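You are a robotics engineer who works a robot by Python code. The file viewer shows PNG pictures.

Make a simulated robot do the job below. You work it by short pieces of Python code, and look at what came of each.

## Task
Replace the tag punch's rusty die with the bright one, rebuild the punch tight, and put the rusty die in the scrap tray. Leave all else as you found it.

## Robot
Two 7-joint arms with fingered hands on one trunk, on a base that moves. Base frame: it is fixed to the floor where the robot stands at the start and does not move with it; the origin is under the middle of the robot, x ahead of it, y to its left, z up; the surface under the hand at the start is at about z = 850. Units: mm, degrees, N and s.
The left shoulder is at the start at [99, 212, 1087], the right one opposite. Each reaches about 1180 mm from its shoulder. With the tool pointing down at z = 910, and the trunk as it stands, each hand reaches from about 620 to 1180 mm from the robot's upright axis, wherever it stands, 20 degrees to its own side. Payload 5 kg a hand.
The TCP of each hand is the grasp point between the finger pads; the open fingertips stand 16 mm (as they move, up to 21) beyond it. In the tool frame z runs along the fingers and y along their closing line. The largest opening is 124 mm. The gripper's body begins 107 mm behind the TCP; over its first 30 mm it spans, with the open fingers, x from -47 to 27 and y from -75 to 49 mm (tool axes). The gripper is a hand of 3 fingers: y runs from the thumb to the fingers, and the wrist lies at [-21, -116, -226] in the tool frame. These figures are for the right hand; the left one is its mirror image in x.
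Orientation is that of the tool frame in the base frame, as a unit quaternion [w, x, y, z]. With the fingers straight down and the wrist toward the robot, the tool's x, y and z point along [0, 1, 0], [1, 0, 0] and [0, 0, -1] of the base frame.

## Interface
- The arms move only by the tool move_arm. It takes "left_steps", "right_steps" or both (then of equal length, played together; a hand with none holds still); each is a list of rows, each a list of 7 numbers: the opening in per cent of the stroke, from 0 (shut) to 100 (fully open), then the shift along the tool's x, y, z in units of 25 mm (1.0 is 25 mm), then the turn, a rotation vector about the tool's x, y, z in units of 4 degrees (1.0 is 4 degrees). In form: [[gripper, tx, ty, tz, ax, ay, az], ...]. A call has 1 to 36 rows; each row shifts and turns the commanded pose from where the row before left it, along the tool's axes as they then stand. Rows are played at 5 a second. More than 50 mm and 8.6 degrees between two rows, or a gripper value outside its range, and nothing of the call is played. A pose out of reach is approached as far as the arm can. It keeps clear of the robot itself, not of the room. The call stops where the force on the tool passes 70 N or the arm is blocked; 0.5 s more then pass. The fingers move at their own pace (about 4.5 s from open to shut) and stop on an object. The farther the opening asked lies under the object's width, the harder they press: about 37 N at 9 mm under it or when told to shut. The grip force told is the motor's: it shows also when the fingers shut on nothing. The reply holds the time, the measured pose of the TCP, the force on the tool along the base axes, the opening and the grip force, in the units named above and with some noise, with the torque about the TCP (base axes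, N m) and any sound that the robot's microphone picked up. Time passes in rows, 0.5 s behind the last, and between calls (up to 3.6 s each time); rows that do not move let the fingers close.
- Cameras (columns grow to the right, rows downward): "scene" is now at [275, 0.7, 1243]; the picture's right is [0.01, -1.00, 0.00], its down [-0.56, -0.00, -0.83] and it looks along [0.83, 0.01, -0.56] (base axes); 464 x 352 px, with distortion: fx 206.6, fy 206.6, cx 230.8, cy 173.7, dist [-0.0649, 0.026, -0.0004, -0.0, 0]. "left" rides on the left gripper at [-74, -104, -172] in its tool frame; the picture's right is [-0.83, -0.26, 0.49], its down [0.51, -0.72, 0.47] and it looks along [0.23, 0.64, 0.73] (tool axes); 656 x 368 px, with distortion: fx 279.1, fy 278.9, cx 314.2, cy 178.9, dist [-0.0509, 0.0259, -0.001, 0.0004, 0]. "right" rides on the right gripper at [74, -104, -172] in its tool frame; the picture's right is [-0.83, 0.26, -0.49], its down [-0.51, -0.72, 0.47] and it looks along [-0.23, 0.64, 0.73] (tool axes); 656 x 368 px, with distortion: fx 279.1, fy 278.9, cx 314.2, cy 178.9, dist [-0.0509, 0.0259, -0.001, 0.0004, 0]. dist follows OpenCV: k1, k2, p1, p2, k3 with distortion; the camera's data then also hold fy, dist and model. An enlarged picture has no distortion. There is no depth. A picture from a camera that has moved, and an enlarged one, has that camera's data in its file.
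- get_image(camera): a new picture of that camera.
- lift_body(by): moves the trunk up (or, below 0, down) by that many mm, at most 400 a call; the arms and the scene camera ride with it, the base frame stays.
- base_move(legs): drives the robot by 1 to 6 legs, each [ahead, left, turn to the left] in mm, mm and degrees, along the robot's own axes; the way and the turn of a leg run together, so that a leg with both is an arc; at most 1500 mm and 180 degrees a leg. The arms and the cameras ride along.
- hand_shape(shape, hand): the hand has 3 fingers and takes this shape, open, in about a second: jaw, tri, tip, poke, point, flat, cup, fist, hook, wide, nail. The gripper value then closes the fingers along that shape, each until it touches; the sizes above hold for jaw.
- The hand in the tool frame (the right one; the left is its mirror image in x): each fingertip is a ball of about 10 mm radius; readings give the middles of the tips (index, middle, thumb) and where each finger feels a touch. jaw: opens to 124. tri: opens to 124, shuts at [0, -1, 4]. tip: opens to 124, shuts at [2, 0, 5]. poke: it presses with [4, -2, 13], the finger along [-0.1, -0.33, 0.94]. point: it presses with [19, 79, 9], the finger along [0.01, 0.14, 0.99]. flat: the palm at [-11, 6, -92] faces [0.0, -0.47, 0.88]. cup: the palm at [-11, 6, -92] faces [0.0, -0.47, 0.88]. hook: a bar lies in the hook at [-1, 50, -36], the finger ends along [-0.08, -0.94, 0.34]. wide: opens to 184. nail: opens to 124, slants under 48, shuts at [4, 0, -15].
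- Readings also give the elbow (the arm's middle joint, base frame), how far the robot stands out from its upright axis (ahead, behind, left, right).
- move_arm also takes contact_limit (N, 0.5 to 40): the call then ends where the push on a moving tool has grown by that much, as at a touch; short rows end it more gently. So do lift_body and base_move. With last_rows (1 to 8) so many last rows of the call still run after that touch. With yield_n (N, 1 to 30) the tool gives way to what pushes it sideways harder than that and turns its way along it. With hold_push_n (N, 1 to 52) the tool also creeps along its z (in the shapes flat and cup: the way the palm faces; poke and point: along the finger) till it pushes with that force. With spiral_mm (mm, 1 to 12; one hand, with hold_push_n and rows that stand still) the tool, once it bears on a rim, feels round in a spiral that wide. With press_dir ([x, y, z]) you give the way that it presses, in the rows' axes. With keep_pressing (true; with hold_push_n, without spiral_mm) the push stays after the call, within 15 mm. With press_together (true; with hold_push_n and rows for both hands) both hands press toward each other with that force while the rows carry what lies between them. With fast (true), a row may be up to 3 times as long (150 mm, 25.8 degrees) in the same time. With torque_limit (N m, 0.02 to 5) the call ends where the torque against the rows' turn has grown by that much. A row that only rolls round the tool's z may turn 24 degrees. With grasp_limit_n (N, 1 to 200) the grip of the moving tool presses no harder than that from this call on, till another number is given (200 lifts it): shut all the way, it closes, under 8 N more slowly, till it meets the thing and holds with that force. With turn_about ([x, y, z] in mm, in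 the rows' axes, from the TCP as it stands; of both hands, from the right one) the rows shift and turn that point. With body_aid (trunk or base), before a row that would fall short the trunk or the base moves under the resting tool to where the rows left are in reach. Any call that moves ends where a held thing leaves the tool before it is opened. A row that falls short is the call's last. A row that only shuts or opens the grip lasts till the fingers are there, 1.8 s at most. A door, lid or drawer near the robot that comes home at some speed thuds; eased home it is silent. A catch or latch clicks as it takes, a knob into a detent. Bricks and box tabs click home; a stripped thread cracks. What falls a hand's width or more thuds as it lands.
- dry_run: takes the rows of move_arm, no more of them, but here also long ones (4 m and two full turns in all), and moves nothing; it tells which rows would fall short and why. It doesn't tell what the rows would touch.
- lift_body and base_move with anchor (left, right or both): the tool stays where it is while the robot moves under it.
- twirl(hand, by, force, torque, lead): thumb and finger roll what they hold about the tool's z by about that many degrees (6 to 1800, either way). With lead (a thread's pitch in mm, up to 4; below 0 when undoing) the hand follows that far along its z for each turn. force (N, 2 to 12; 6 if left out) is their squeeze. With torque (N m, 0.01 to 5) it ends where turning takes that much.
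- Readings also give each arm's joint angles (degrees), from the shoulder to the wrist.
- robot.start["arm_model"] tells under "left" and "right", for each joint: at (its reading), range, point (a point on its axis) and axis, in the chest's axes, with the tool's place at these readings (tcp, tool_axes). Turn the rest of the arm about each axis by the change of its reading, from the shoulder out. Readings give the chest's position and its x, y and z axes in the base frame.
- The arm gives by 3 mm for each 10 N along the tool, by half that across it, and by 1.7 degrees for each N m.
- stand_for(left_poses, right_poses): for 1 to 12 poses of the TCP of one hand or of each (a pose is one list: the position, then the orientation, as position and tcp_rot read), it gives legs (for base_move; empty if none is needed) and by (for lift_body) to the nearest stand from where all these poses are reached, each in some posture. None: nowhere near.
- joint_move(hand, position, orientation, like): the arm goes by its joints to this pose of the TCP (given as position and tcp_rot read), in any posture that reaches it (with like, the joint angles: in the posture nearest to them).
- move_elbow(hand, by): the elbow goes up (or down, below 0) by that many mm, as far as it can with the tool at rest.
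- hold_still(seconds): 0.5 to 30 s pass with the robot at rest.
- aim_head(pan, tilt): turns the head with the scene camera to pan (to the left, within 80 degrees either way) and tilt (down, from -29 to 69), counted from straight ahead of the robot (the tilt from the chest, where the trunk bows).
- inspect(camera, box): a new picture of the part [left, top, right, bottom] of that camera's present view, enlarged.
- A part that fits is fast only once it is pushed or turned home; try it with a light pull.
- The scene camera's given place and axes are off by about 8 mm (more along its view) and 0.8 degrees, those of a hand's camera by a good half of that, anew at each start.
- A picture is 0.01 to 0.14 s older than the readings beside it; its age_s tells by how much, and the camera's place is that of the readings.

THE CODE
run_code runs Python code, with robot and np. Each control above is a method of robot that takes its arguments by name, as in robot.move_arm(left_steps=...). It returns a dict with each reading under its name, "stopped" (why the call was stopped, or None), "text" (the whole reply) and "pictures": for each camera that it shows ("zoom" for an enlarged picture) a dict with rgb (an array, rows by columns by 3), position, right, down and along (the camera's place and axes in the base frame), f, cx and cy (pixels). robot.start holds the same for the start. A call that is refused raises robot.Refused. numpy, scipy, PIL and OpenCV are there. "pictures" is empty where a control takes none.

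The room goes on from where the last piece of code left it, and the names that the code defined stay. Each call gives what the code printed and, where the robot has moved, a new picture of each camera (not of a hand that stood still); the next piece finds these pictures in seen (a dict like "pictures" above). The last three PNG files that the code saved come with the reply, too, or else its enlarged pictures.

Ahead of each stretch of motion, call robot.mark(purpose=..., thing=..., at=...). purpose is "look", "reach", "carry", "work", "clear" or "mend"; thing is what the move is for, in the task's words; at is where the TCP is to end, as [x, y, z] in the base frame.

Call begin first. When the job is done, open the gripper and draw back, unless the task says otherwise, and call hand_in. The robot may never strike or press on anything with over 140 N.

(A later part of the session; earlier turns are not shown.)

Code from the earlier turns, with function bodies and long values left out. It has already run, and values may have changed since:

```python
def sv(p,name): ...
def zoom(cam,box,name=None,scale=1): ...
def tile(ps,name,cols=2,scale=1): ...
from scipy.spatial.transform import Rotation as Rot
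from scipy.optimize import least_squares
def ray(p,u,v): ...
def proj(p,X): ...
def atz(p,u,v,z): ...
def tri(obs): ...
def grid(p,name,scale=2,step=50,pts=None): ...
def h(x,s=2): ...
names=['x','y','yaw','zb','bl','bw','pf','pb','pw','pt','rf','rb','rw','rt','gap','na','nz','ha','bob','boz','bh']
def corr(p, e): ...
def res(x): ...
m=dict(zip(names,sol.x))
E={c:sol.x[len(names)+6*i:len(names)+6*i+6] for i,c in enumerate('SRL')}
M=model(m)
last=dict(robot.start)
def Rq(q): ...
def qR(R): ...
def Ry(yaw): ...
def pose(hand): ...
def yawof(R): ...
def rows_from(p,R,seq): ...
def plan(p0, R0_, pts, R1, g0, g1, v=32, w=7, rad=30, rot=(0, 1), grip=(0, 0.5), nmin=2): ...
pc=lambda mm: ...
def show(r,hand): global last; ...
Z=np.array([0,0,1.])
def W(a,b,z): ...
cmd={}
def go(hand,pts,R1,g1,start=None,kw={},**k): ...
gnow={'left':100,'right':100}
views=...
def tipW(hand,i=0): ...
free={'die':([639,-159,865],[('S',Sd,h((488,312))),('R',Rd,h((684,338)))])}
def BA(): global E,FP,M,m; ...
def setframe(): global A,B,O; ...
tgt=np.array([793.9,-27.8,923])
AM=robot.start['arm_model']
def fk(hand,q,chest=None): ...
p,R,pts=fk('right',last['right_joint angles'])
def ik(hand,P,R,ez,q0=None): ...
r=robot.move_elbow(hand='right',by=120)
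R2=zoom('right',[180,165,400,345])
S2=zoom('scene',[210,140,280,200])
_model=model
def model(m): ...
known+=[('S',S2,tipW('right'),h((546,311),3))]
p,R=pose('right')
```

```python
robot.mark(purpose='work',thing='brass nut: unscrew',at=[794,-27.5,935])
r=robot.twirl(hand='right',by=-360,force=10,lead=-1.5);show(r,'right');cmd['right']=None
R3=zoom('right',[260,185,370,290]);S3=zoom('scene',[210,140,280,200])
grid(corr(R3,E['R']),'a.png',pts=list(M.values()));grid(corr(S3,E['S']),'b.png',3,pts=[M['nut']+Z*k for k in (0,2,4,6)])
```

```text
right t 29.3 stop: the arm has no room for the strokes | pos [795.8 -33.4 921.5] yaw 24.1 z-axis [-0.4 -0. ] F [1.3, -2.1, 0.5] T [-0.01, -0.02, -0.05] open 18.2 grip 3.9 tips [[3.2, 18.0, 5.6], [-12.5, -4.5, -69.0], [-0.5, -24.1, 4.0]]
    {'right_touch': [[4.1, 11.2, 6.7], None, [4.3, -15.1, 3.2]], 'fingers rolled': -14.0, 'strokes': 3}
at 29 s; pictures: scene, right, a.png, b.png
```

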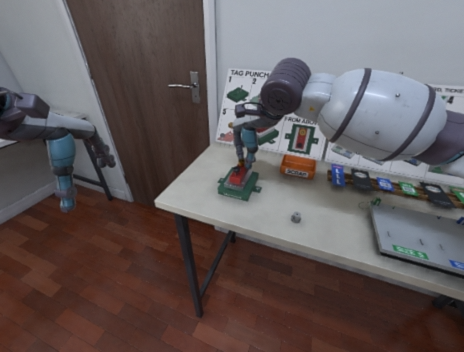

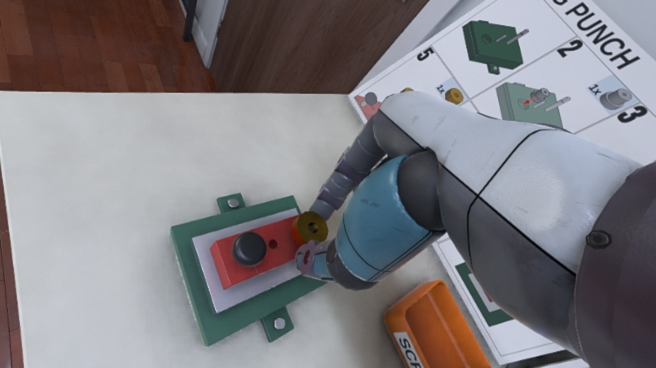

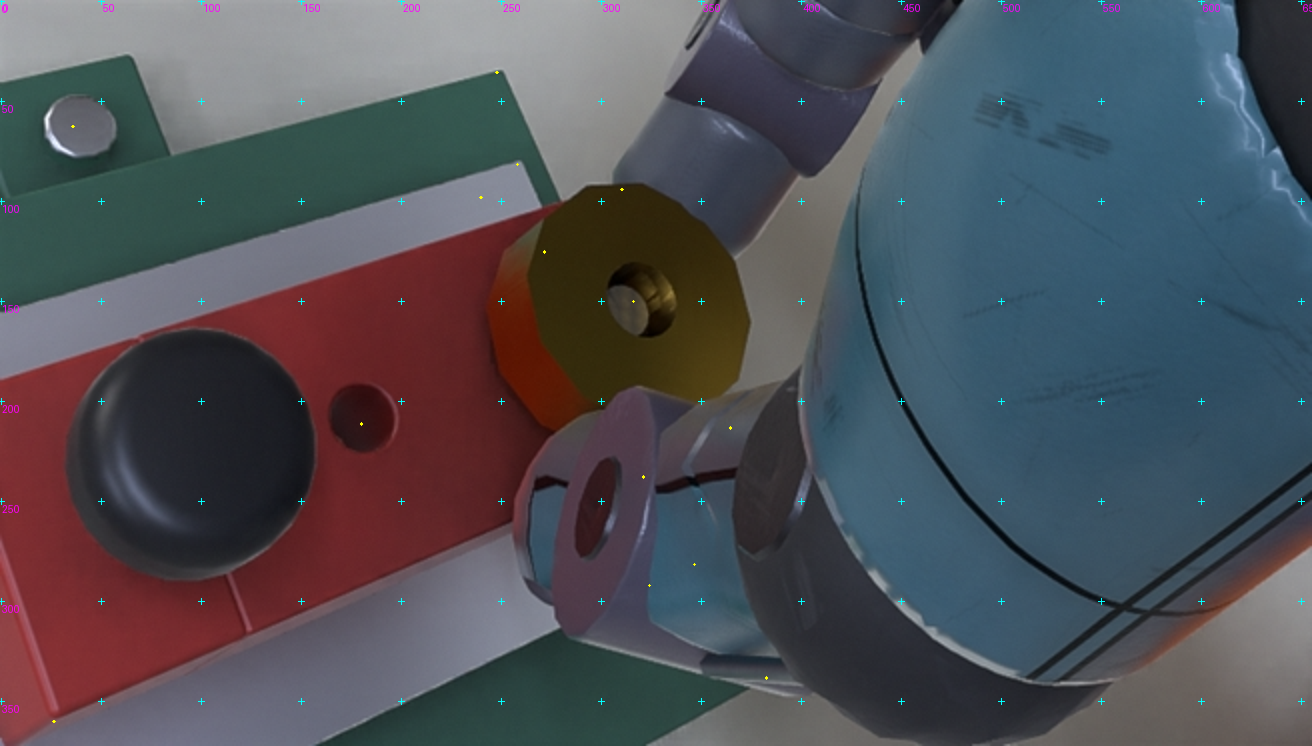

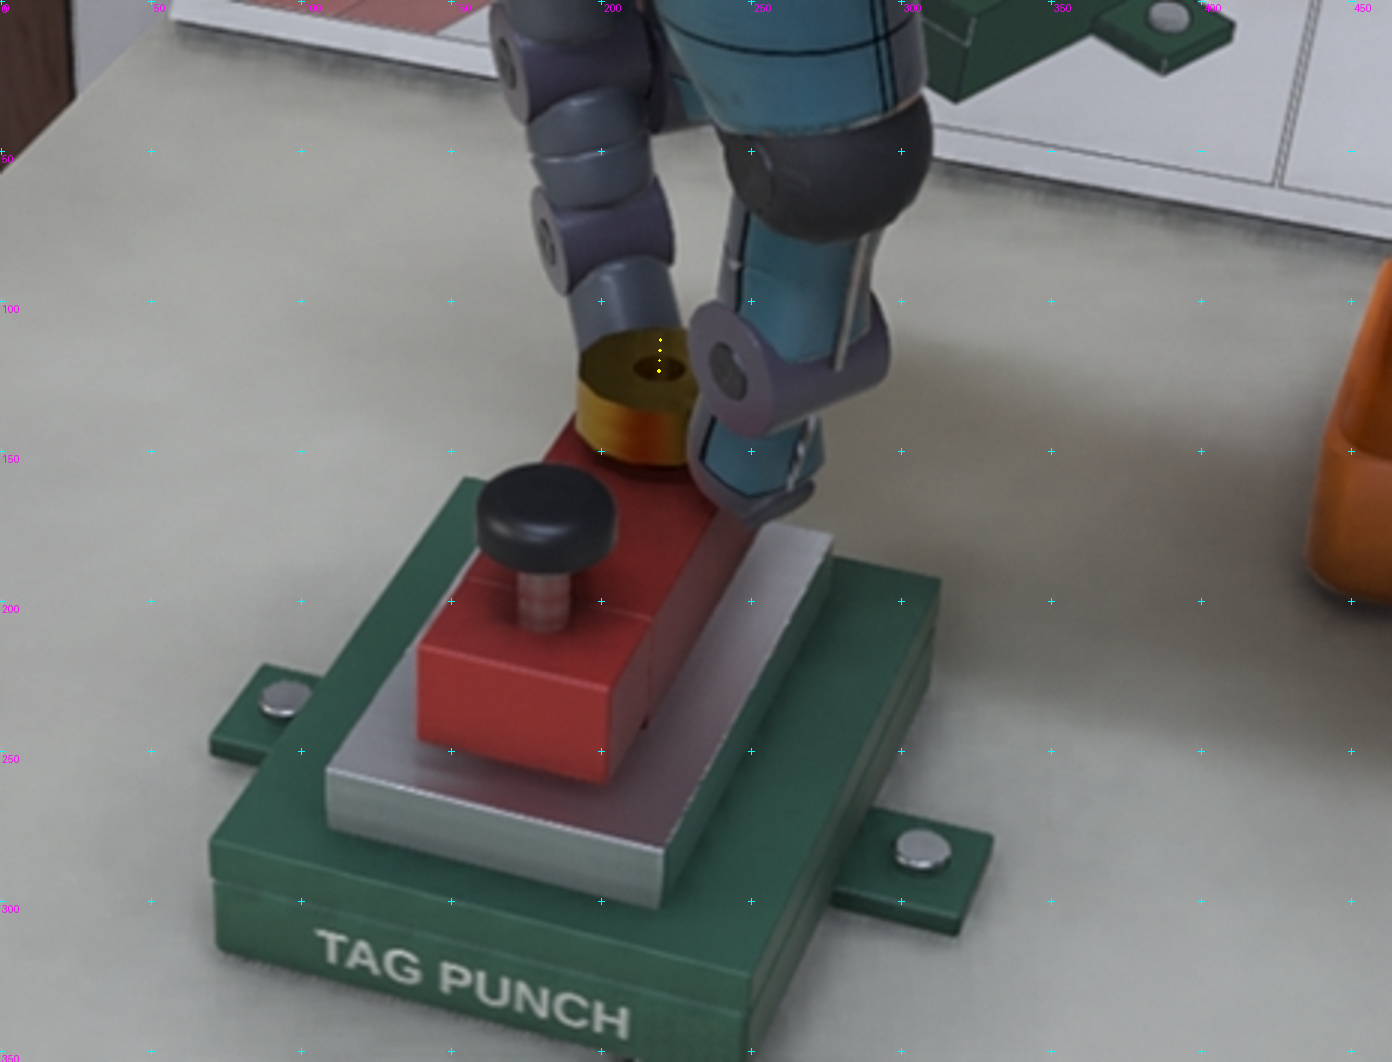

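```python
print(r['text'])
p,R=pose('right');print(R.inv().apply(M['nut']-p))
R3c=corr(R3,E['R']);R2c=corr(R2,E['R'])
print(tri([(R3c,*h((642,299))),(corr(S3,E['S']),*h((659,368),3))]))
def angs(pc_,c,pts,z=921.6,s=2):
    c=atz(pc_,*h(c,s),z);out=[]
    for pt in pts:
        d=atz(pc_,*h(pt,s),z)-c;out.append((round(np.degrees(np.arctan2(d[1],d[0]))),round(float(np.linalg.norm(d)),1)))
    return out
print(angs(R2c,(775,265),[(757,197),(790,201),(817,221),(833,252),(835,287),(821,318),(795,335)]))
print(angs(R3c,(642,299),[(587,185),(643,183),(697,212),(735,262),(750,322),(737,377),(528,275),(545,218)]))
for yaw in (-40,-70,-100,-130,50,55,60):
    rows=rows_from(p,R,plan(p,R,[p+Z*.01],Ry(yaw),100,40,w=12))
    print(yaw,robot.dry_run(right_steps=rows)['text'].split('\n')[0][:200])
```

```text
clock: 29.3
left_position: [605.7, 297.1, 982.6]
left_tcp_rot: [0.0, 0.707, 0.707, 0.0]
left_force: [-0.1, -0.1, -0.3]
left_ft_torque: [0.0, -0.01, -0.01]
left_opening: 123.3
left_grasp_force: 0.1
left_shape: jaw
left_fingertips: [[-9.2, 71.1, 3.8], [16.2, 71.1, 5.2], [0.0, -72.7, 2.6]]
left_joint angles: [79.6, 53.5, -12.5, 134.6, 59.9, -111.8, 44.9]
left_elbow: [325.5, 591.1, 901.3]
right_position: [795.8, -33.4, 921.5]
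right_tcp_rot: [-0.003, 0.544, 0.839, -0.002]
right_force: [1.3, -2.1, 0.5]
right_ft_torque: [-0.01, -0.02, -0.05]
right_opening: 18.2
right_grasp_force: 3.9
right_shape: tip
right_fingertips: [[3.2, 18.0, 5.6], [-12.5, -4.5, -69.0], [-0.5, -24.1, 4.0]]
right_touch: [[4.1, 11.2, 6.7], -, [4.3, -15.1, 3.2]]
right_joint angles: [121.6, 38.5, -76.6, 105.4, -115.2, 73.8, -136.5]
right_elbow: [493.1, -480.5, 1062.1]
trunk travel left (down, up): [-276.0, 288.0]
robot x, y, heading: [0.9, -1.2, -0.2]
stands out: [856.0, 297.0, 688.0, 567.0]
chest position: [82.6, -0.3, 1099.4]
chest axes: [[0.8076, 0.0001, -0.5897], [0.0001, 1.0, 0.0003], [0.5897, -0.0003, 0.8076]]
head pan, tilt: [0.4, 33.8]
fingers rolled: -14.0
strokes: 3
stopped: the arm has no room for the strokes
[ 6.52 -0.33 -0.  ]
(array([793.97, -27.83, 921.43]), [0.2, 0.2])
[(69, 14.0), (38, 14.7), (11, 15.0), (-16, 14.4), (-46, 13.6), (-79, 13.3), (-110, 13.7)]
[(72, 14.1), (41, 14.1), (11, 14.0), (-19, 13.9), (-49, 13.9), (-78, 13.8), (132, 13.9), (101, 14.0)]
-40 every row is in reach
-70 every row is in reach
-100 every row is in reach
-130 every row is in reach
50 every row is in reach
55 every row is in reach
60 right hand would fall short: row 4 (row 4: joint 7 at its end (1 is at the shoulder); short by 0.0 mm and 8.0 degrees; another posture of the arm reaches the last pose; with body_aid the robot looks f
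at 29 s; pictures: scene
```

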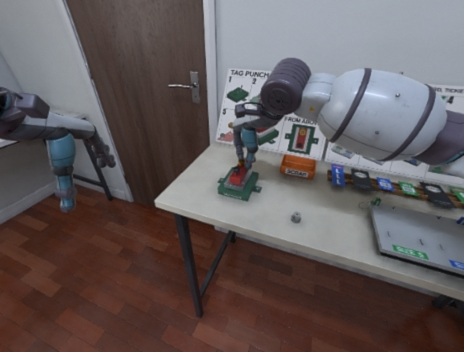

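```python
NUT=np.array([792.2,-28.3,0]);G=np.array([0.8,-1.8,0])
def tcp_for(c,yaw,z,g=None):
    g=G if g is None else g
    q=np.array([c[0],c[1],z])-Ry(yaw).apply(g);return q
robot.mark(purpose='work',thing='brass nut: unscrew',at=list(tcp_for(NUT,-90,922)))
p,R=pose('right');g=pc(34)
seq=[(p,R,g)]
ys=np.linspace(24.1,-90,15)[1:]
for i,y in enumerate(ys):
    f=min(1,(i+1)/3);seq.append((p*(1-f)+f*tcp_for(NUT,y,922),Ry(y),g))
r=robot.move_arm(right_steps=rows_from(p,R,seq),contact_limit=8);show(r,'right');gnow['right']=g;print(r['right_elbow'],r['right_joint angles'])
cmd['right']=None if r['stopped'] else seq[-1][:2]
R4=zoom('right',[220,165,440,345]);grid(corr(R4,E['R']),'a.png',pts=list(M.values()))
```

```text
right t 31.9 stop: stopped in row 7 (right hand): the force on the tool changed by as much as was asked; the commanded pose now lies on the row's line, as far along as the tool got | pos [792.7 -36.8 923.3] yaw -8.0 z-axis [-0.4  0.1] F [-3.4, -12.6, 1.6] T [-0.22, 0.1, 0.45] open 35.1 grip 0.0 tips [[1.2, 27.9, 4.9], [-12.4, -3.9, -57.7], [-3.7, -29.2, 4.0]]
    {'right_touch': [None, None, [-0.4, -33.0, 16.5]], "right joints allow a turn about the tool's z of": [290.0, -60.0], 'stopped in row 7 (right hand)': "the force on the tool changed by as much as was asked; the commanded pose now lies on the row's line, as far along as the tool got"}
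[519.9, -444.8, 1071.9] [123.3, 33.6, -78.9, 106.8, -125.7, 92.6, -103.1]
at 32 s; pictures: scene, right, a.png
```

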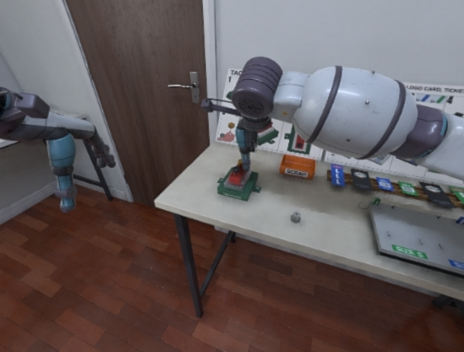

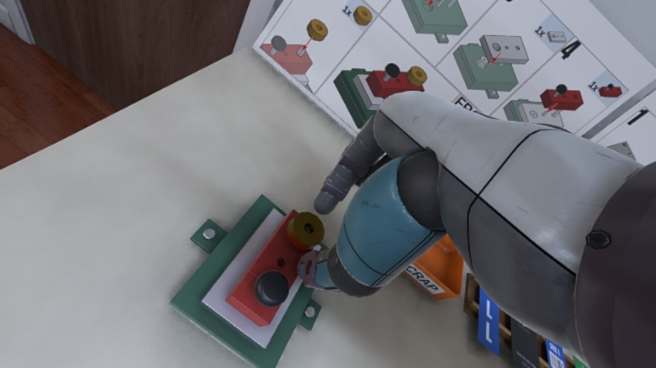

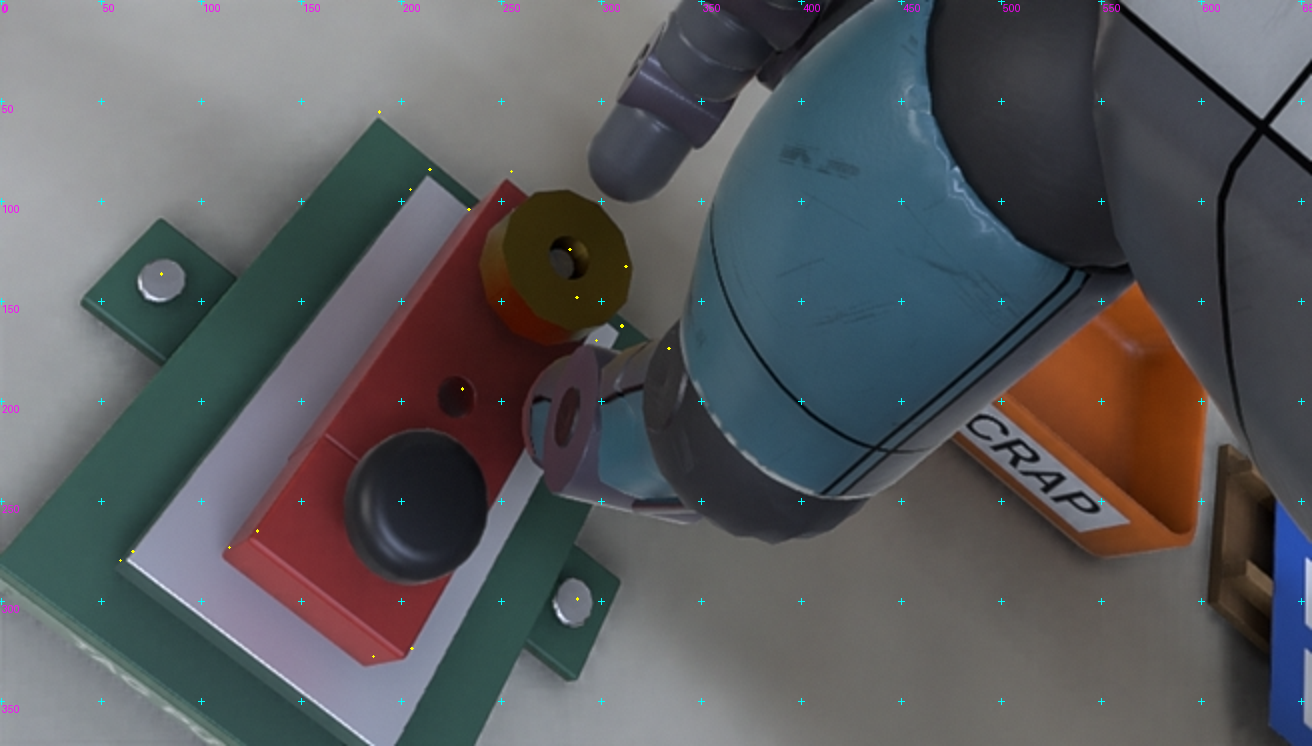

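```python
robot.mark(purpose='mend',thing='thumb clear of the red head',at=list(tcp_for(NUT,-8,925)))
r=robot.move_arm(right_steps=[[g,0,0,-1/25,0,0,-.25],[g,0,0,-1/25,0,0,-.25]]);show(r,'right');cmd['right']=None
R4=zoom('right',[160,165,400,365]);grid(corr(R4,E['R']),'a.png',pts=list(M.values()))
```

```text
right t 32.8 stop: None | pos [794.1 -39.4 923.7] yaw -5.9 z-axis [-0.3 -0.2] F [-4.4, -15.7, -1.9] T [-0.29, -0.03, 0.56] open 34.5 grip 0.1 tips [[1.2, 27.9, 4.9], [-12.4, -3.9, -57.7], [-2.9, -29.0, 3.9]]
    {'right_touch': [None, None, [2.6, -34.5, 15.4]], "right joints allow a turn about the tool's z of": [300.0, -50.0]}
at 33 s; pictures: scene, a.png
```

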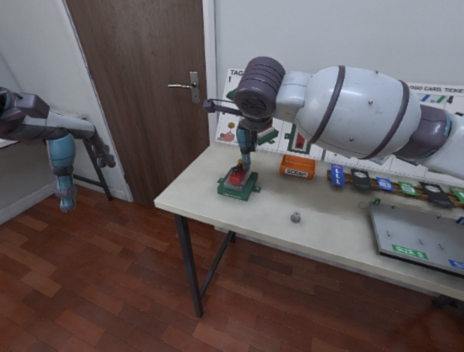

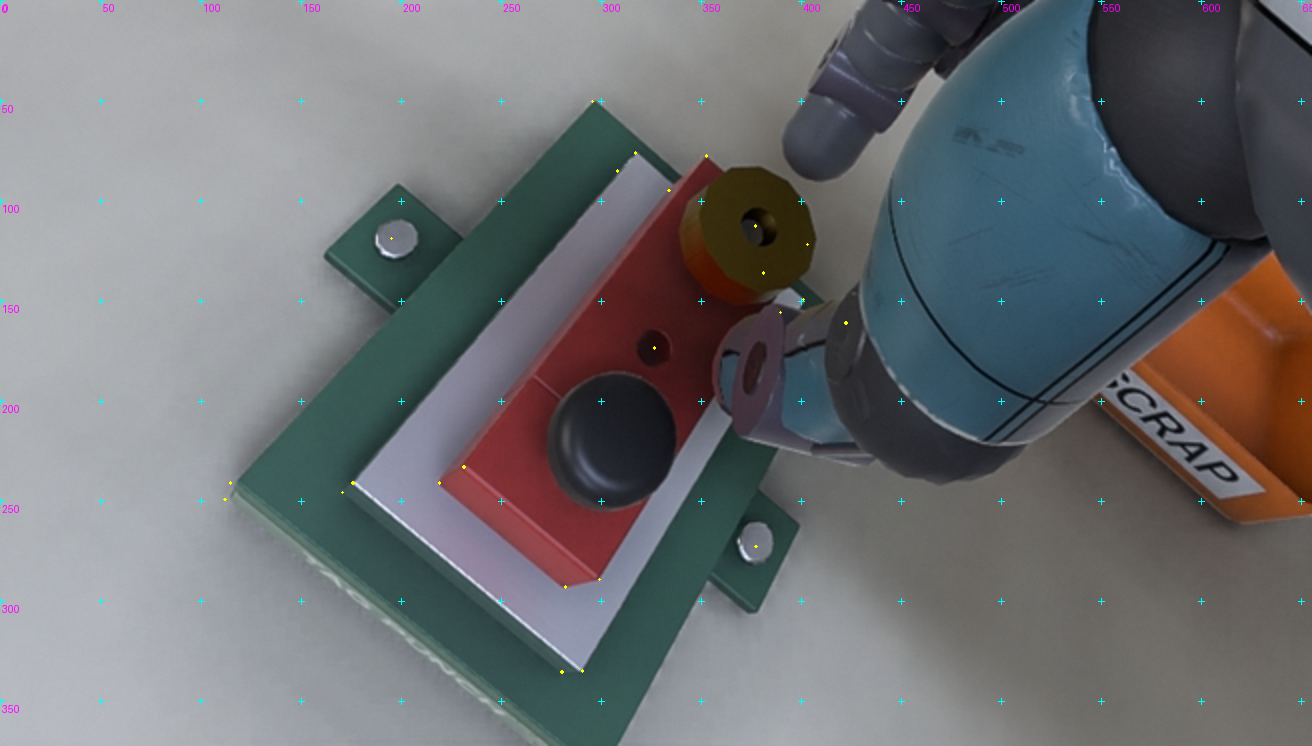

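```python
S4=zoom('scene',[215,140,275,190]);L4=zoom('left',[490,0,600,62]);tile([S4,L4],'b.png',2,1.3)
robot.mark(purpose='mend',thing='thumb clear of the red head',at=list(tcp_for(NUT,20,924)))
r=robot.move_arm(right_steps=[[g,0,0,0,0,0,-1.3]]*5);show(r,'right');cmd['right']=None
R5=zoom('right',[160,165,400,365]);grid(corr(R5,E['R']),'a.png',pts=list(M.values()))
print(r['robot x, y, heading'],r['chest position'],r['left_position'])
```

```text
right t 34.3 stop: None | pos [794.2 -33.9 924.1] yaw 19.9 z-axis [-0.5 -0.2] F [-2.7, -4.4, -1.2] T [-0.06, 0.02, 0.14] open 34.8 grip 0.0 tips [[1.2, 27.9, 4.9], [-12.4, -3.9, -57.7], [7.1, -26.6, 3.6]]
    {'right_touch': [None, None, [12.5, -30.8, 15.8]], "right joints allow a turn about the tool's z of": [320.0, -30.0]}
[0.9, -1.1, -0.2] [82.9, -0.3, 1098.6] [604.4, 298.6, 982.9]
at 34 s; pictures: scene, right, b.png, a.png
```

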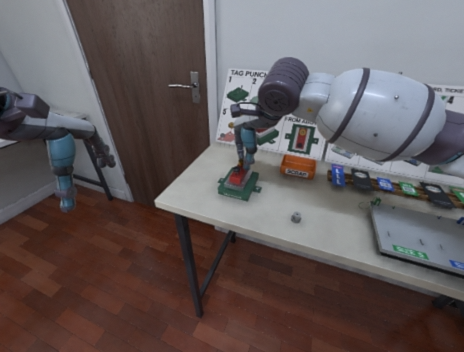

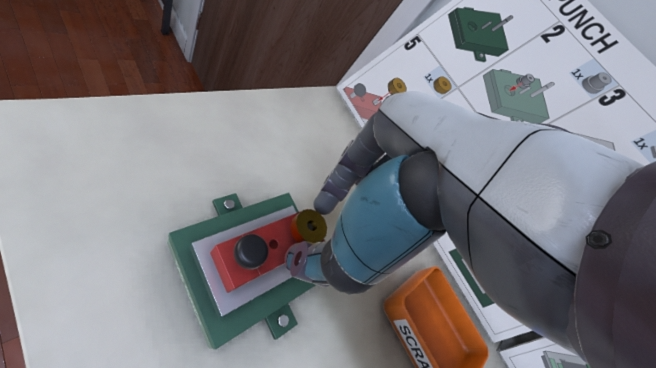

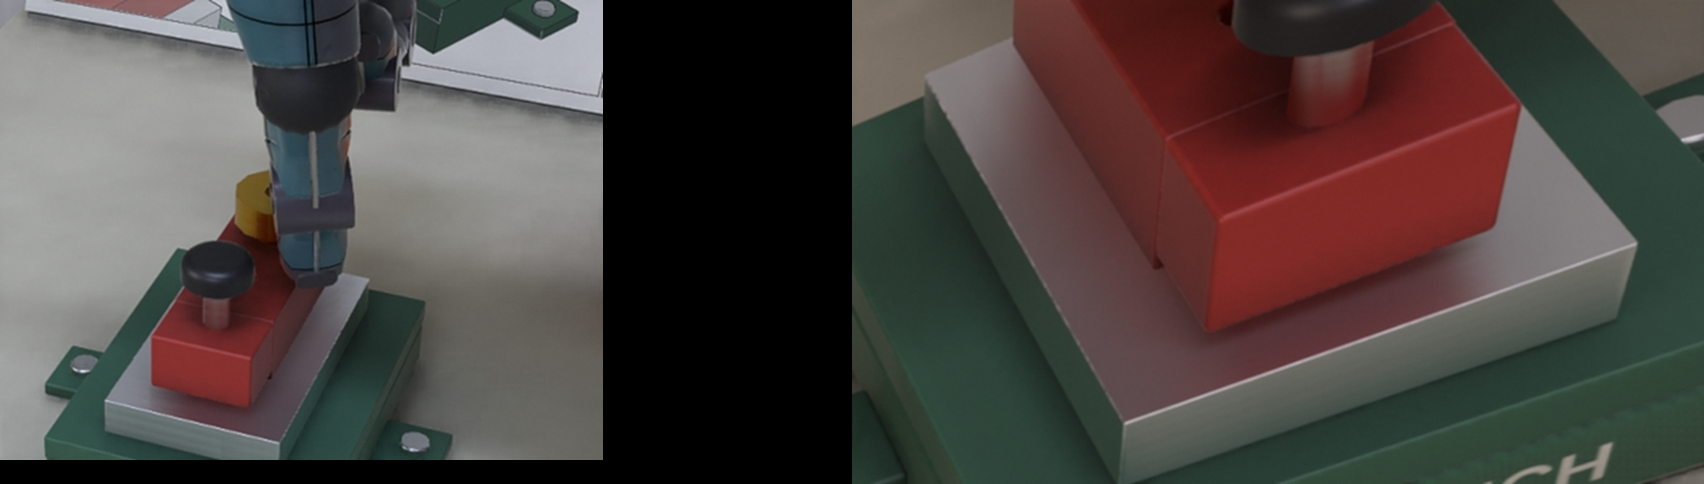

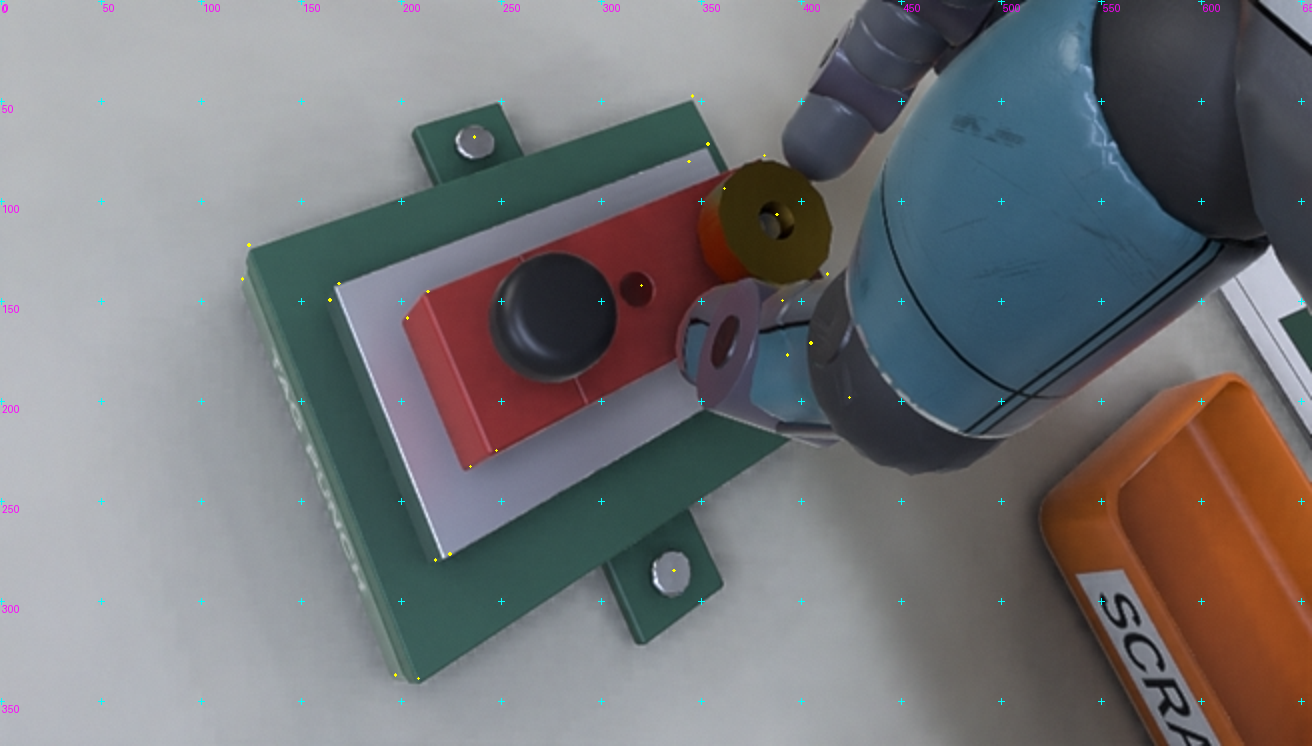

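```python
r=robot.hold_still(seconds=1.0);show(r,'right')
```

```text
right t 35.3 stop: None | pos [795.9 -33.1 923.4] yaw 19.6 z-axis [-0.3  0.2] F [0.3, -1.2, -0.3] T [-0.02, 0.03, 0.02] open 33.2 grip 0.1 tips [[1.2, 27.9, 4.9], [-12.4, -3.9, -57.7], [-0.9, -25.7, 3.9]]
    {'left_mean force': [0.13, 0.32, -0.1], 'right_mean force': [-1.28, -0.54, -0.02]}
at 35 s; pictures: scene
```

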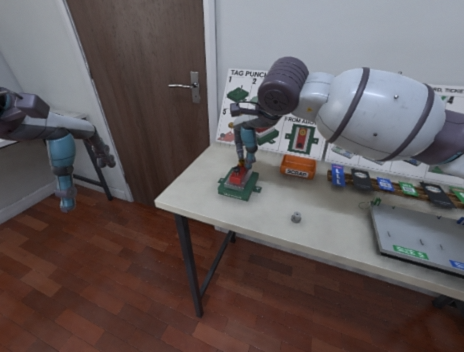

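```python
R6=zoom('right',[160,165,400,365])
views.append(('R',R4,{k:h(v) for k,v in dict(bFL=(237,482),bBL=(595,101),nut=(758,227),boR=(757,541),boL=(396,238)).items()}))
import inspect as _i
extra=lambda mm:[(mm['zb']+mm['pt']+mm['rt']-908.4)/.5]
def BA():
    global m,E,FP,M
    n=len(names);nv=len(views);fk_=list(free)
    def res(x):
        mm=dict(zip(names,x));M=model(mm);r=extra(mm)
        Ec={c:x[n+6*i:n+6*i+6] for i,c in enumerate('SRL')}
        for c,e in Ec.items():
            s=1 if c=='S' else .6
            r+=list(e[:3]/(np.array([6,6,10])*s))+list(e[3:]/(.6*s))
        for j,(c,p,ob) in enumerate(views):
            d=x[n+18+6*j:n+24+6*j];q=corr(p,Ec[c]+d);r+=list(d[:3]/.4)+list(d[3:]/.08)
            for k,uv in ob.items(): r+=list((proj(q,M[k])-uv)/0.7)
        for c,p,X,uv in known:
            q=corr(p,Ec[c]);r+=list((proj(q,X)-uv)/(p['f']/np.linalg.norm(X-p['position'])*1.0))
        for i,k in enumerate(fk_):
            X=x[n+18+6*nv+3*i:][:3]
            for c,p,uv in free[k][1]: r+=list((proj(corr(p,Ec[c]),X)-uv)/(p['f']*0.0015))
        return np.array(r)
    sol=least_squares(res,np.r_[[m[k] for k in names],np.zeros(18+6*nv),np.ravel([free[k][0] for k in fk_])])
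    sd=np.sqrt(np.diag(np.linalg.inv(sol.jac.T@sol.jac)))
    m=dict(zip(names,sol.x));E={c:sol.x[n+6*i:n+6*i+6] for i,c in enumerate('SRL')};M=model(m)
    FP={k:sol.x[n+18+6*nv+3*i:][:3] for i,k in enumerate(fk_)}
    print(' '.join('%s=%.1f(%.1f)'%(k,v,s) for (k,v),s in zip(m.items(),sd)));print(E,'rms',np.sqrt(np.mean(sol.fun**2)));print(FP,'nut',M['nut'])
    for c,p,X,uv in known: print(c,(proj(corr(p,E[c]),X)-uv)/(p['f']/np.linalg.norm(X-p['position'])))
BA();setframe()
grid(corr(R6,E['R']),'a.png',pts=list(M.values()))
```

```text
x=764.3(0.7) y=-18.2(0.6) yaw=-20.1(0.1) zb=874.6(0.5) bl=57.4(0.2) bw=44.8(0.1) pf=-47.2(0.2) pb=46.6(0.2) pw=27.9(0.1) pt=11.8(0.1) rf=-38.9(0.2) rb=44.8(0.3) rw=15.6(0.1) rt=21.7(0.2) gap=3.6(0.2) na=28.7(0.3) nz=49.0(0.3) ha=0.9(0.2) bob=57.4(0.2) boz=-15.8(0.2) bh=22.7(0.3) boa=2.4(0.2)
{'S': array([-3.12,  8.58,  1.09, -0.79,  0.01, -0.65]), 'R': array([-0.32,  2.1 , -9.35, -0.53, -0.16,  0.3 ]), 'L': array([ 4.42,  0.52, -5.24,  0.16, -0.19, -0.07])} rms 0.634003754174762
{'die': array([ 630.93, -158.09,  869.45])} nut [791.24 -28.03 923.64]
R [-1.03  0.54]
S [0.44 0.55]
S [-0.79 -0.04]
at 35 s; pictures: a.png
```

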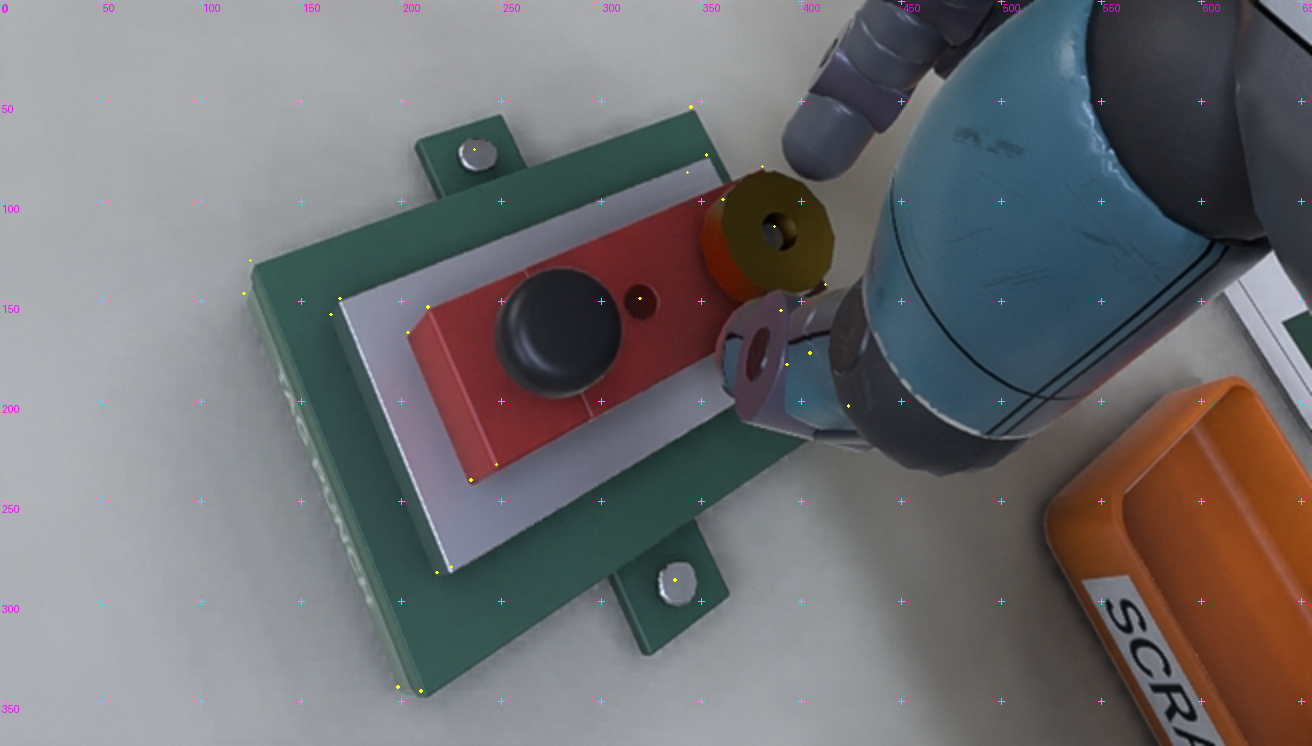

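```python
NUT=np.array([791.4,-28.4,0])
robot.mark(purpose='work',thing='brass nut: unscrew',at=list(tcp_for(NUT,31,923.5)))
p,R=pose('right');seq=plan(p,R,[tcp_for(NUT,31,923.5)],Ry(31),g,g,nmin=4)
seq+=[(seq[-1][0],seq[-1][1],0)]*3
r=robot.move_arm(right_steps=rows_from(p,R,seq),grasp_limit_n=14);show(r,'right');cmd['right']=seq[-1][:2];gnow['right']=0;print(seq[-1][0])
R6=zoom('right',[260,185,370,290]);grid(corr(R6,E['R']),'a.png',pts=list(M.values()))
```

```text
right t 38.2 stop: None | pos [792.  -28.7 924.9] yaw 30.8 z-axis [ 0.  -0.2] F [-0.3, -0.8, 0.2] T [-0.01, -0.03, 0.0] open 20.8 grip 6.6 tips [[2.0, 19.2, 5.2], [-12.3, -3.8, -67.8], [-0.8, -23.2, 4.3]]
    {'left_mean force': [-0.3, -0.02, 0.16], 'right_mean force': [-0.4, -0.97, 0.51], 'right_touch': [[-0.6, 12.9, 5.2], None, [1.7, -14.9, 3.7]], "right joints allow a turn about the tool's z of": [330.0, -20.0]}
[793.35 -28.16 923.5 ]
at 38 s; pictures: scene, right, a.png
```

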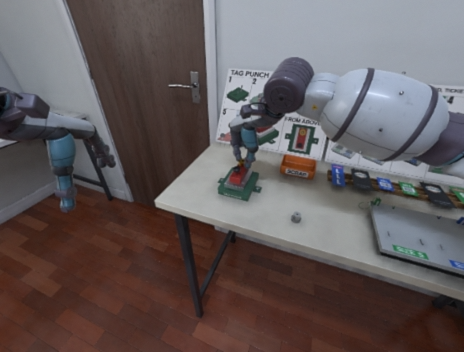

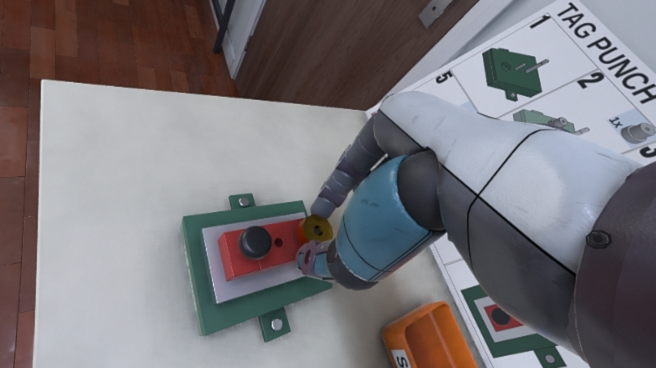

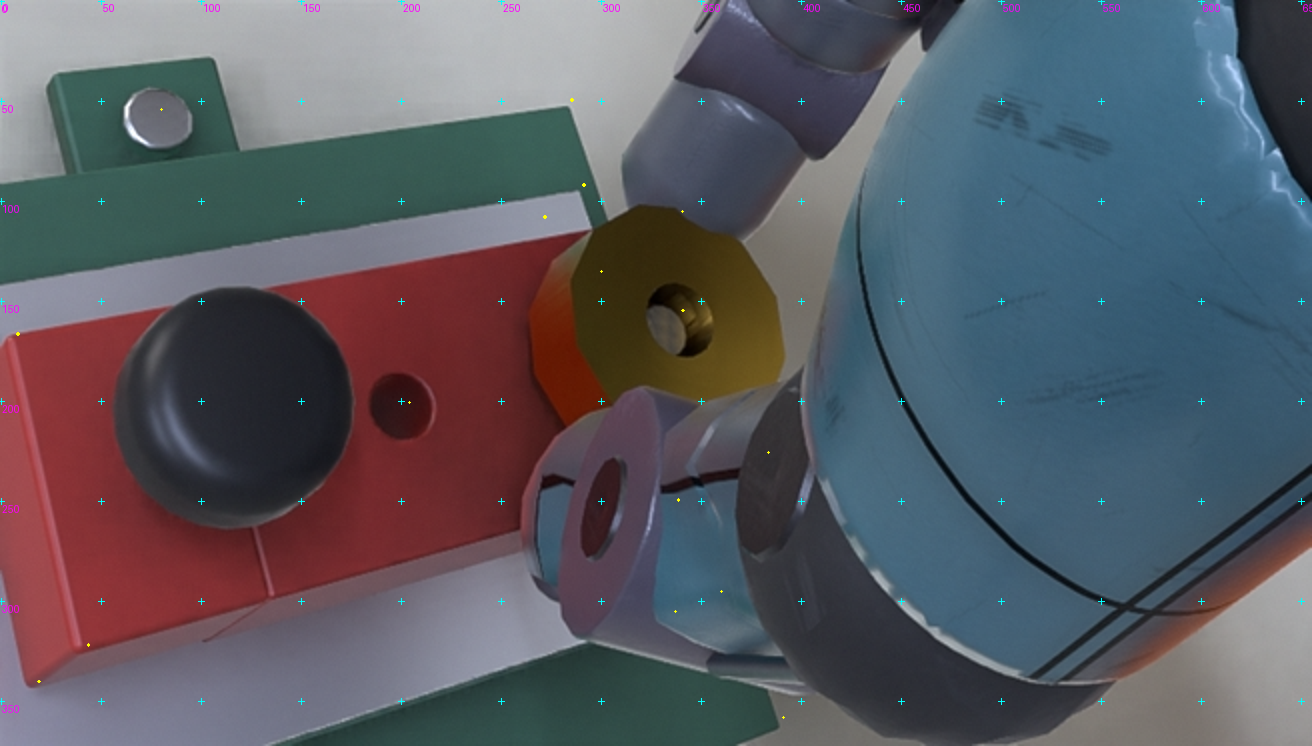

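```python
G=np.array([0.6,-1.0,0])
r=robot.move_arm(right_steps=[[0,0,0,0,0,0,0]]+[[0,0,0,0,0,0,-22/16]]*4,turn_about=list(G));show(r,'right')
R7=zoom('right',[260,185,370,290]);grid(corr(R7,E['R']),'a.png',pts=list(M.values()))
import cv2
def ortho(p,c,z,half=20,s=10,cam='R',yaw=0):
    q=corr(p,E[cam]);n=int(2*half*s)
    u,v=np.meshgrid(np.arange(n),np.arange(n))
    ex=np.array([np.cos(np.radians(yaw)),np.sin(np.radians(yaw)),0]);ey=np.array([-ex[1],ex[0],0])
    X=np.array([c[0],c[1],z])+(half-v/s)[...,None]*ex+(half-u/s)[...,None]*ey
    uv=proj(q,X).astype(np.float32)
    im=cv2.remap(p['rgb'],uv[...,0],uv[...,1],cv2.INTER_CUBIC).copy()
    return im
def cross(im):
    im=im.copy();n=im.shape[0]//2;im[n,::3]=(0,255,255);im[::3,n]=(0,255,255);return im
tile([cross(ortho(x,NUT,923.7)) for x in (R2,R3,R6,R7)],'b.png',4)
```

```text
right t 39.7 stop: None | pos [792.4 -28.5 924.2] yaw 52.9 z-axis [-0.1  0. ] F [-0.6, 0.0, 0.2] T [-0.01, -0.06, 0.0] open 24.1 grip 10.5 tips [[2.4, 19.1, 5.4], [-11.1, -2.2, -71.0], [1.3, -22.1, 2.8]]
    {'right_touch': [[1.9, 12.2, 4.9], None, [2.4, -14.6, 2.9]], "right joints allow a turn about the tool's z of": [360.0, 0.0]}
at 40 s; pictures: scene, right, a.png, b.png
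```

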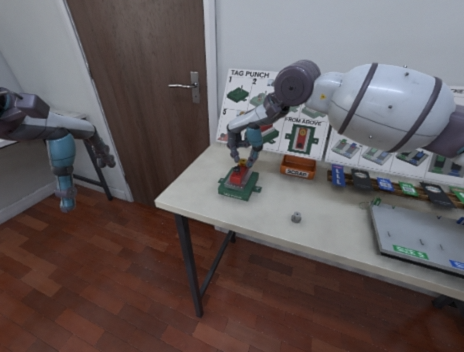

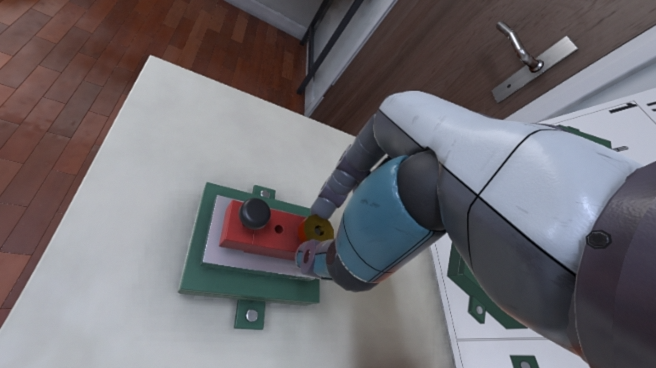

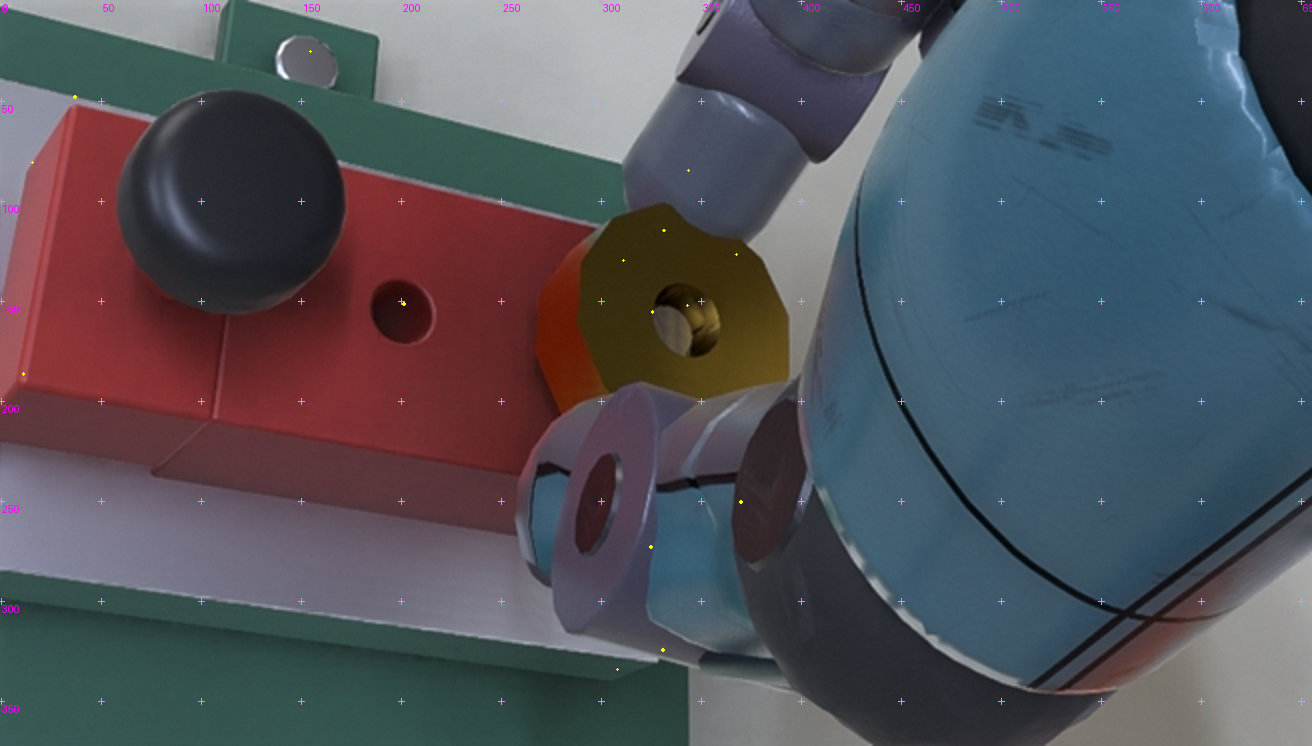

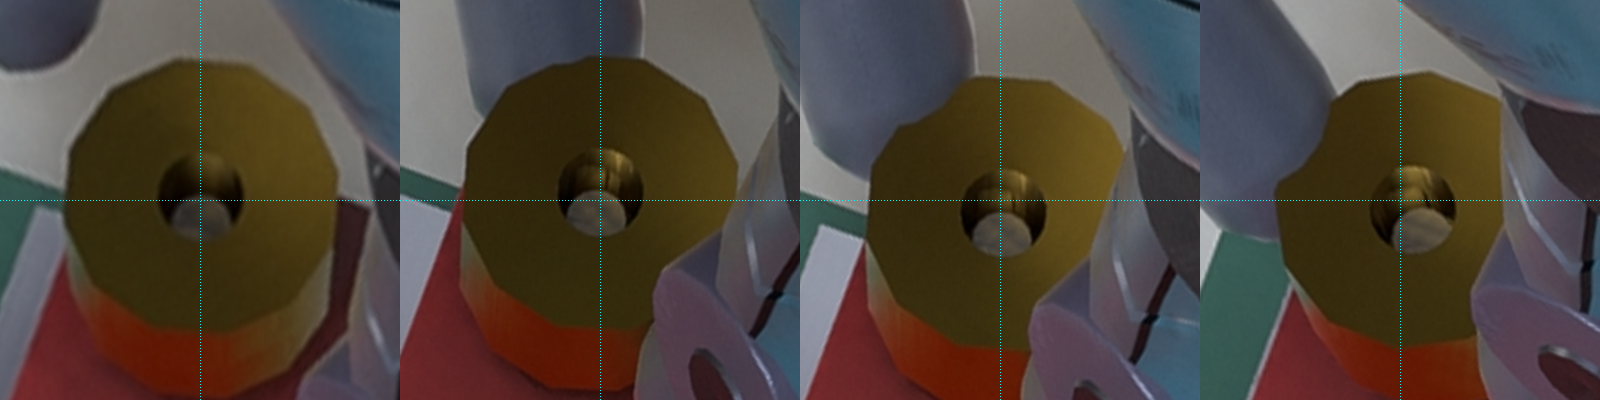

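```python
def roll(g,deg,rise=0,w=14):
    # deg: anticlockwise seen from above
    n=int(np.ceil(abs(deg)*1.35/w));t=np.arange(n+1)/n;s=np.diff(t-.35*np.sin(2*np.pi*t)/(2*np.pi))
    return [[float(g),0,0,float(-rise*k/25),0,0,float(-deg*k/4)] for k in s]
g=pc(33)
r=robot.move_arm(right_steps=[[g,0,0,0,0,0,0],[g,0,0,-2/25,0,0,0]],grasp_limit_n=8);show(r,'right')
r=robot.move_arm(right_steps=roll(g,-140),turn_about=list(G),contact_limit=12);show(r,'right');print(r['right_elbow'],r['right_joint angles'])
R8=zoom('right',[220,165,440,345]);grid(corr(R8,E['R']),'a.png',pts=list(M.values()))
```

```text
right t 41.3 stop: None | pos [792.8 -27.9 926.2] yaw 52.8 z-axis [-0.1  0. ] F [0.7, -0.5, 0.2] T [0.04, -0.01, 0.01] open 33.5 grip 0.1 tips [[0.8, 26.2, 4.9], [-12.2, -4.6, -57.5], [0.6, -27.0, 2.8]]
    {"right joints allow a turn about the tool's z of": [350.0, 0.0]}
right t 44.8 stop: None | pos [791.  -29.9 927.3] yaw -87.3 z-axis [-0.1  0.2] F [-0.7, 0.0, 0.7] T [0.01, -0.02, 0.0] open 33.5 grip 0.2 tips [[0.8, 26.2, 4.9], [-12.3, -4.9, -57.2], [0.6, -27.0, 2.8]]
    {"right joints allow a turn about the tool's z of": [210.0, -140.0]}
[542.0, -287.7, 1255.1] [148.3, 12.9, -113.8, 84.4, -83.6, 107.2, -29.6]
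at 45 s; pictures: scene, right, a.png
```

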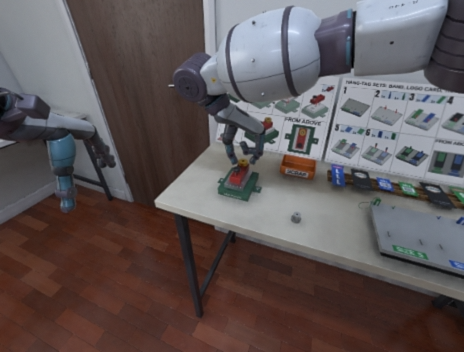

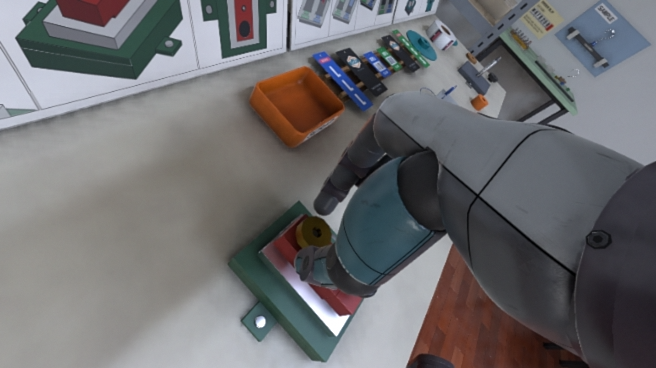

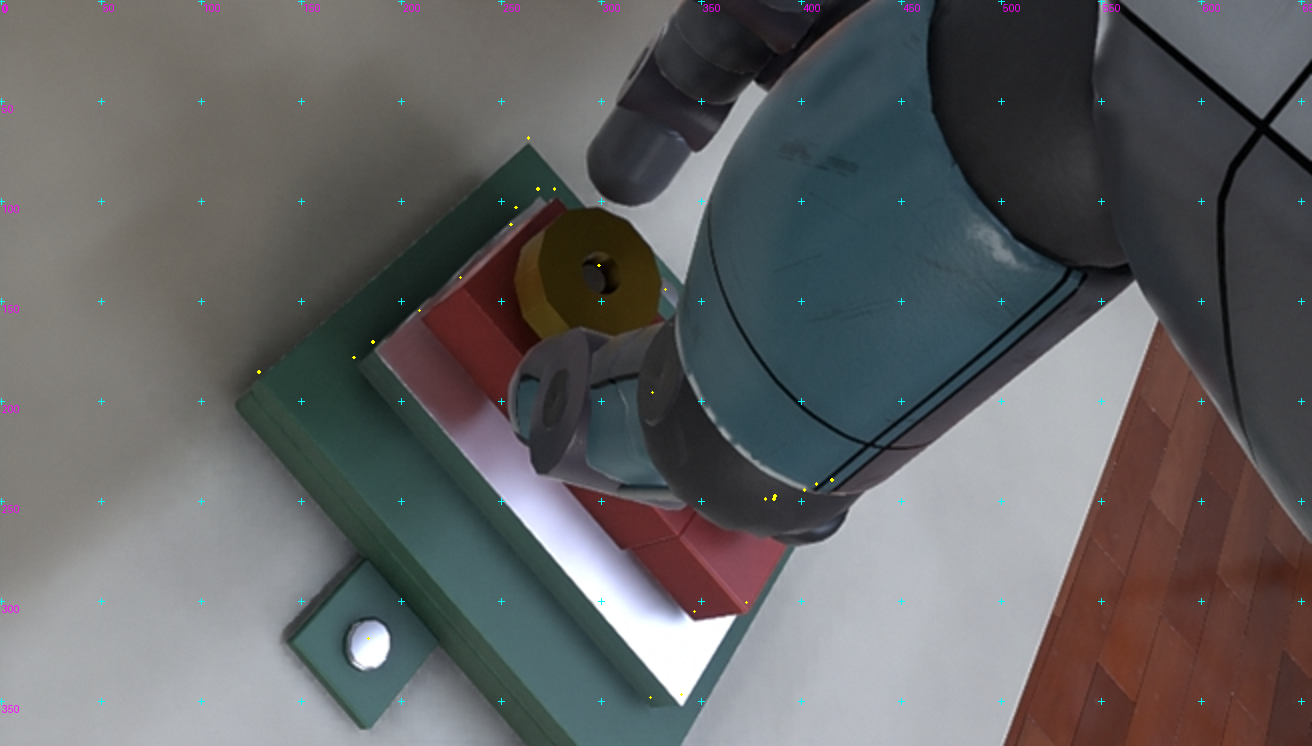

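```python
r=robot.move_arm(right_steps=[[0,0,0,1.1/25,0,0,0],[0,0,0,0,0,0,0],[0,0,0,0,0,0,0]],grasp_limit_n=9);show(r,'right')
R8=zoom('right',[260,185,370,290]);S8=zoom('scene',[215,140,275,190])
r=robot.move_arm(right_steps=roll(0,135,.6),turn_about=list(G),contact_limit=15);show(r,'right');print(r['right_elbow'],r['right_joint angles'])
R9=zoom('right',[260,185,370,290]);S9=zoom('scene',[215,140,275,190])
tile([cross(ortho(x,NUT,923.7)) for x in (R7,R8,R9)],'b.png',4)
tile([S8,S9],'c.png',2,1.5);grid(corr(R9,E['R']),'a.png',pts=list(M.values()))
```

```text
right t 45.8 stop: None | pos [790.  -30.  925.7] yaw -87.1 z-axis [-0.1  0.2] F [-0.8, -0.3, 1.2] T [-0.01, -0.01, 0.01] open 23.8 grip 4.4 tips [[2.0, 19.0, 5.4], [-13.2, -4.9, -59.0], [0.9, -24.1, 3.2]]
    {'left_mean force': [-0.09, 0.0, 0.09], 'right_mean force': [0.2, -0.64, 0.43], 'right_touch': [[0.1, 12.4, 4.5], None, [1.5, -14.9, 2.9]], "right joints allow a turn about the tool's z of": [220.0, -140.0]}
right t 49.1 stop: None | pos [793.3 -27.4 927.7] yaw 47.9 z-axis [-0.  -0.1] F [1.1, 2.2, 0.3] T [0.04, -0.01, -0.03] open 23.2 grip 3.7 tips [[2.0, 19.0, 5.4], [-12.8, -3.0, -69.8], [-0.3, -23.5, 2.7]]
    {'right_touch': [[2.4, 11.9, 5.2], None, [1.1, -13.6, 3.3]], "right joints allow a turn about the tool's z of": [350.0, 0.0]}
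[471.1, -483.8, 1207.4] [145.3, 39.0, -107.6, 101.2, -85.7, 46.0, -164.6]
at 49 s; pictures: scene, right, b.png, c.png, a.png
```

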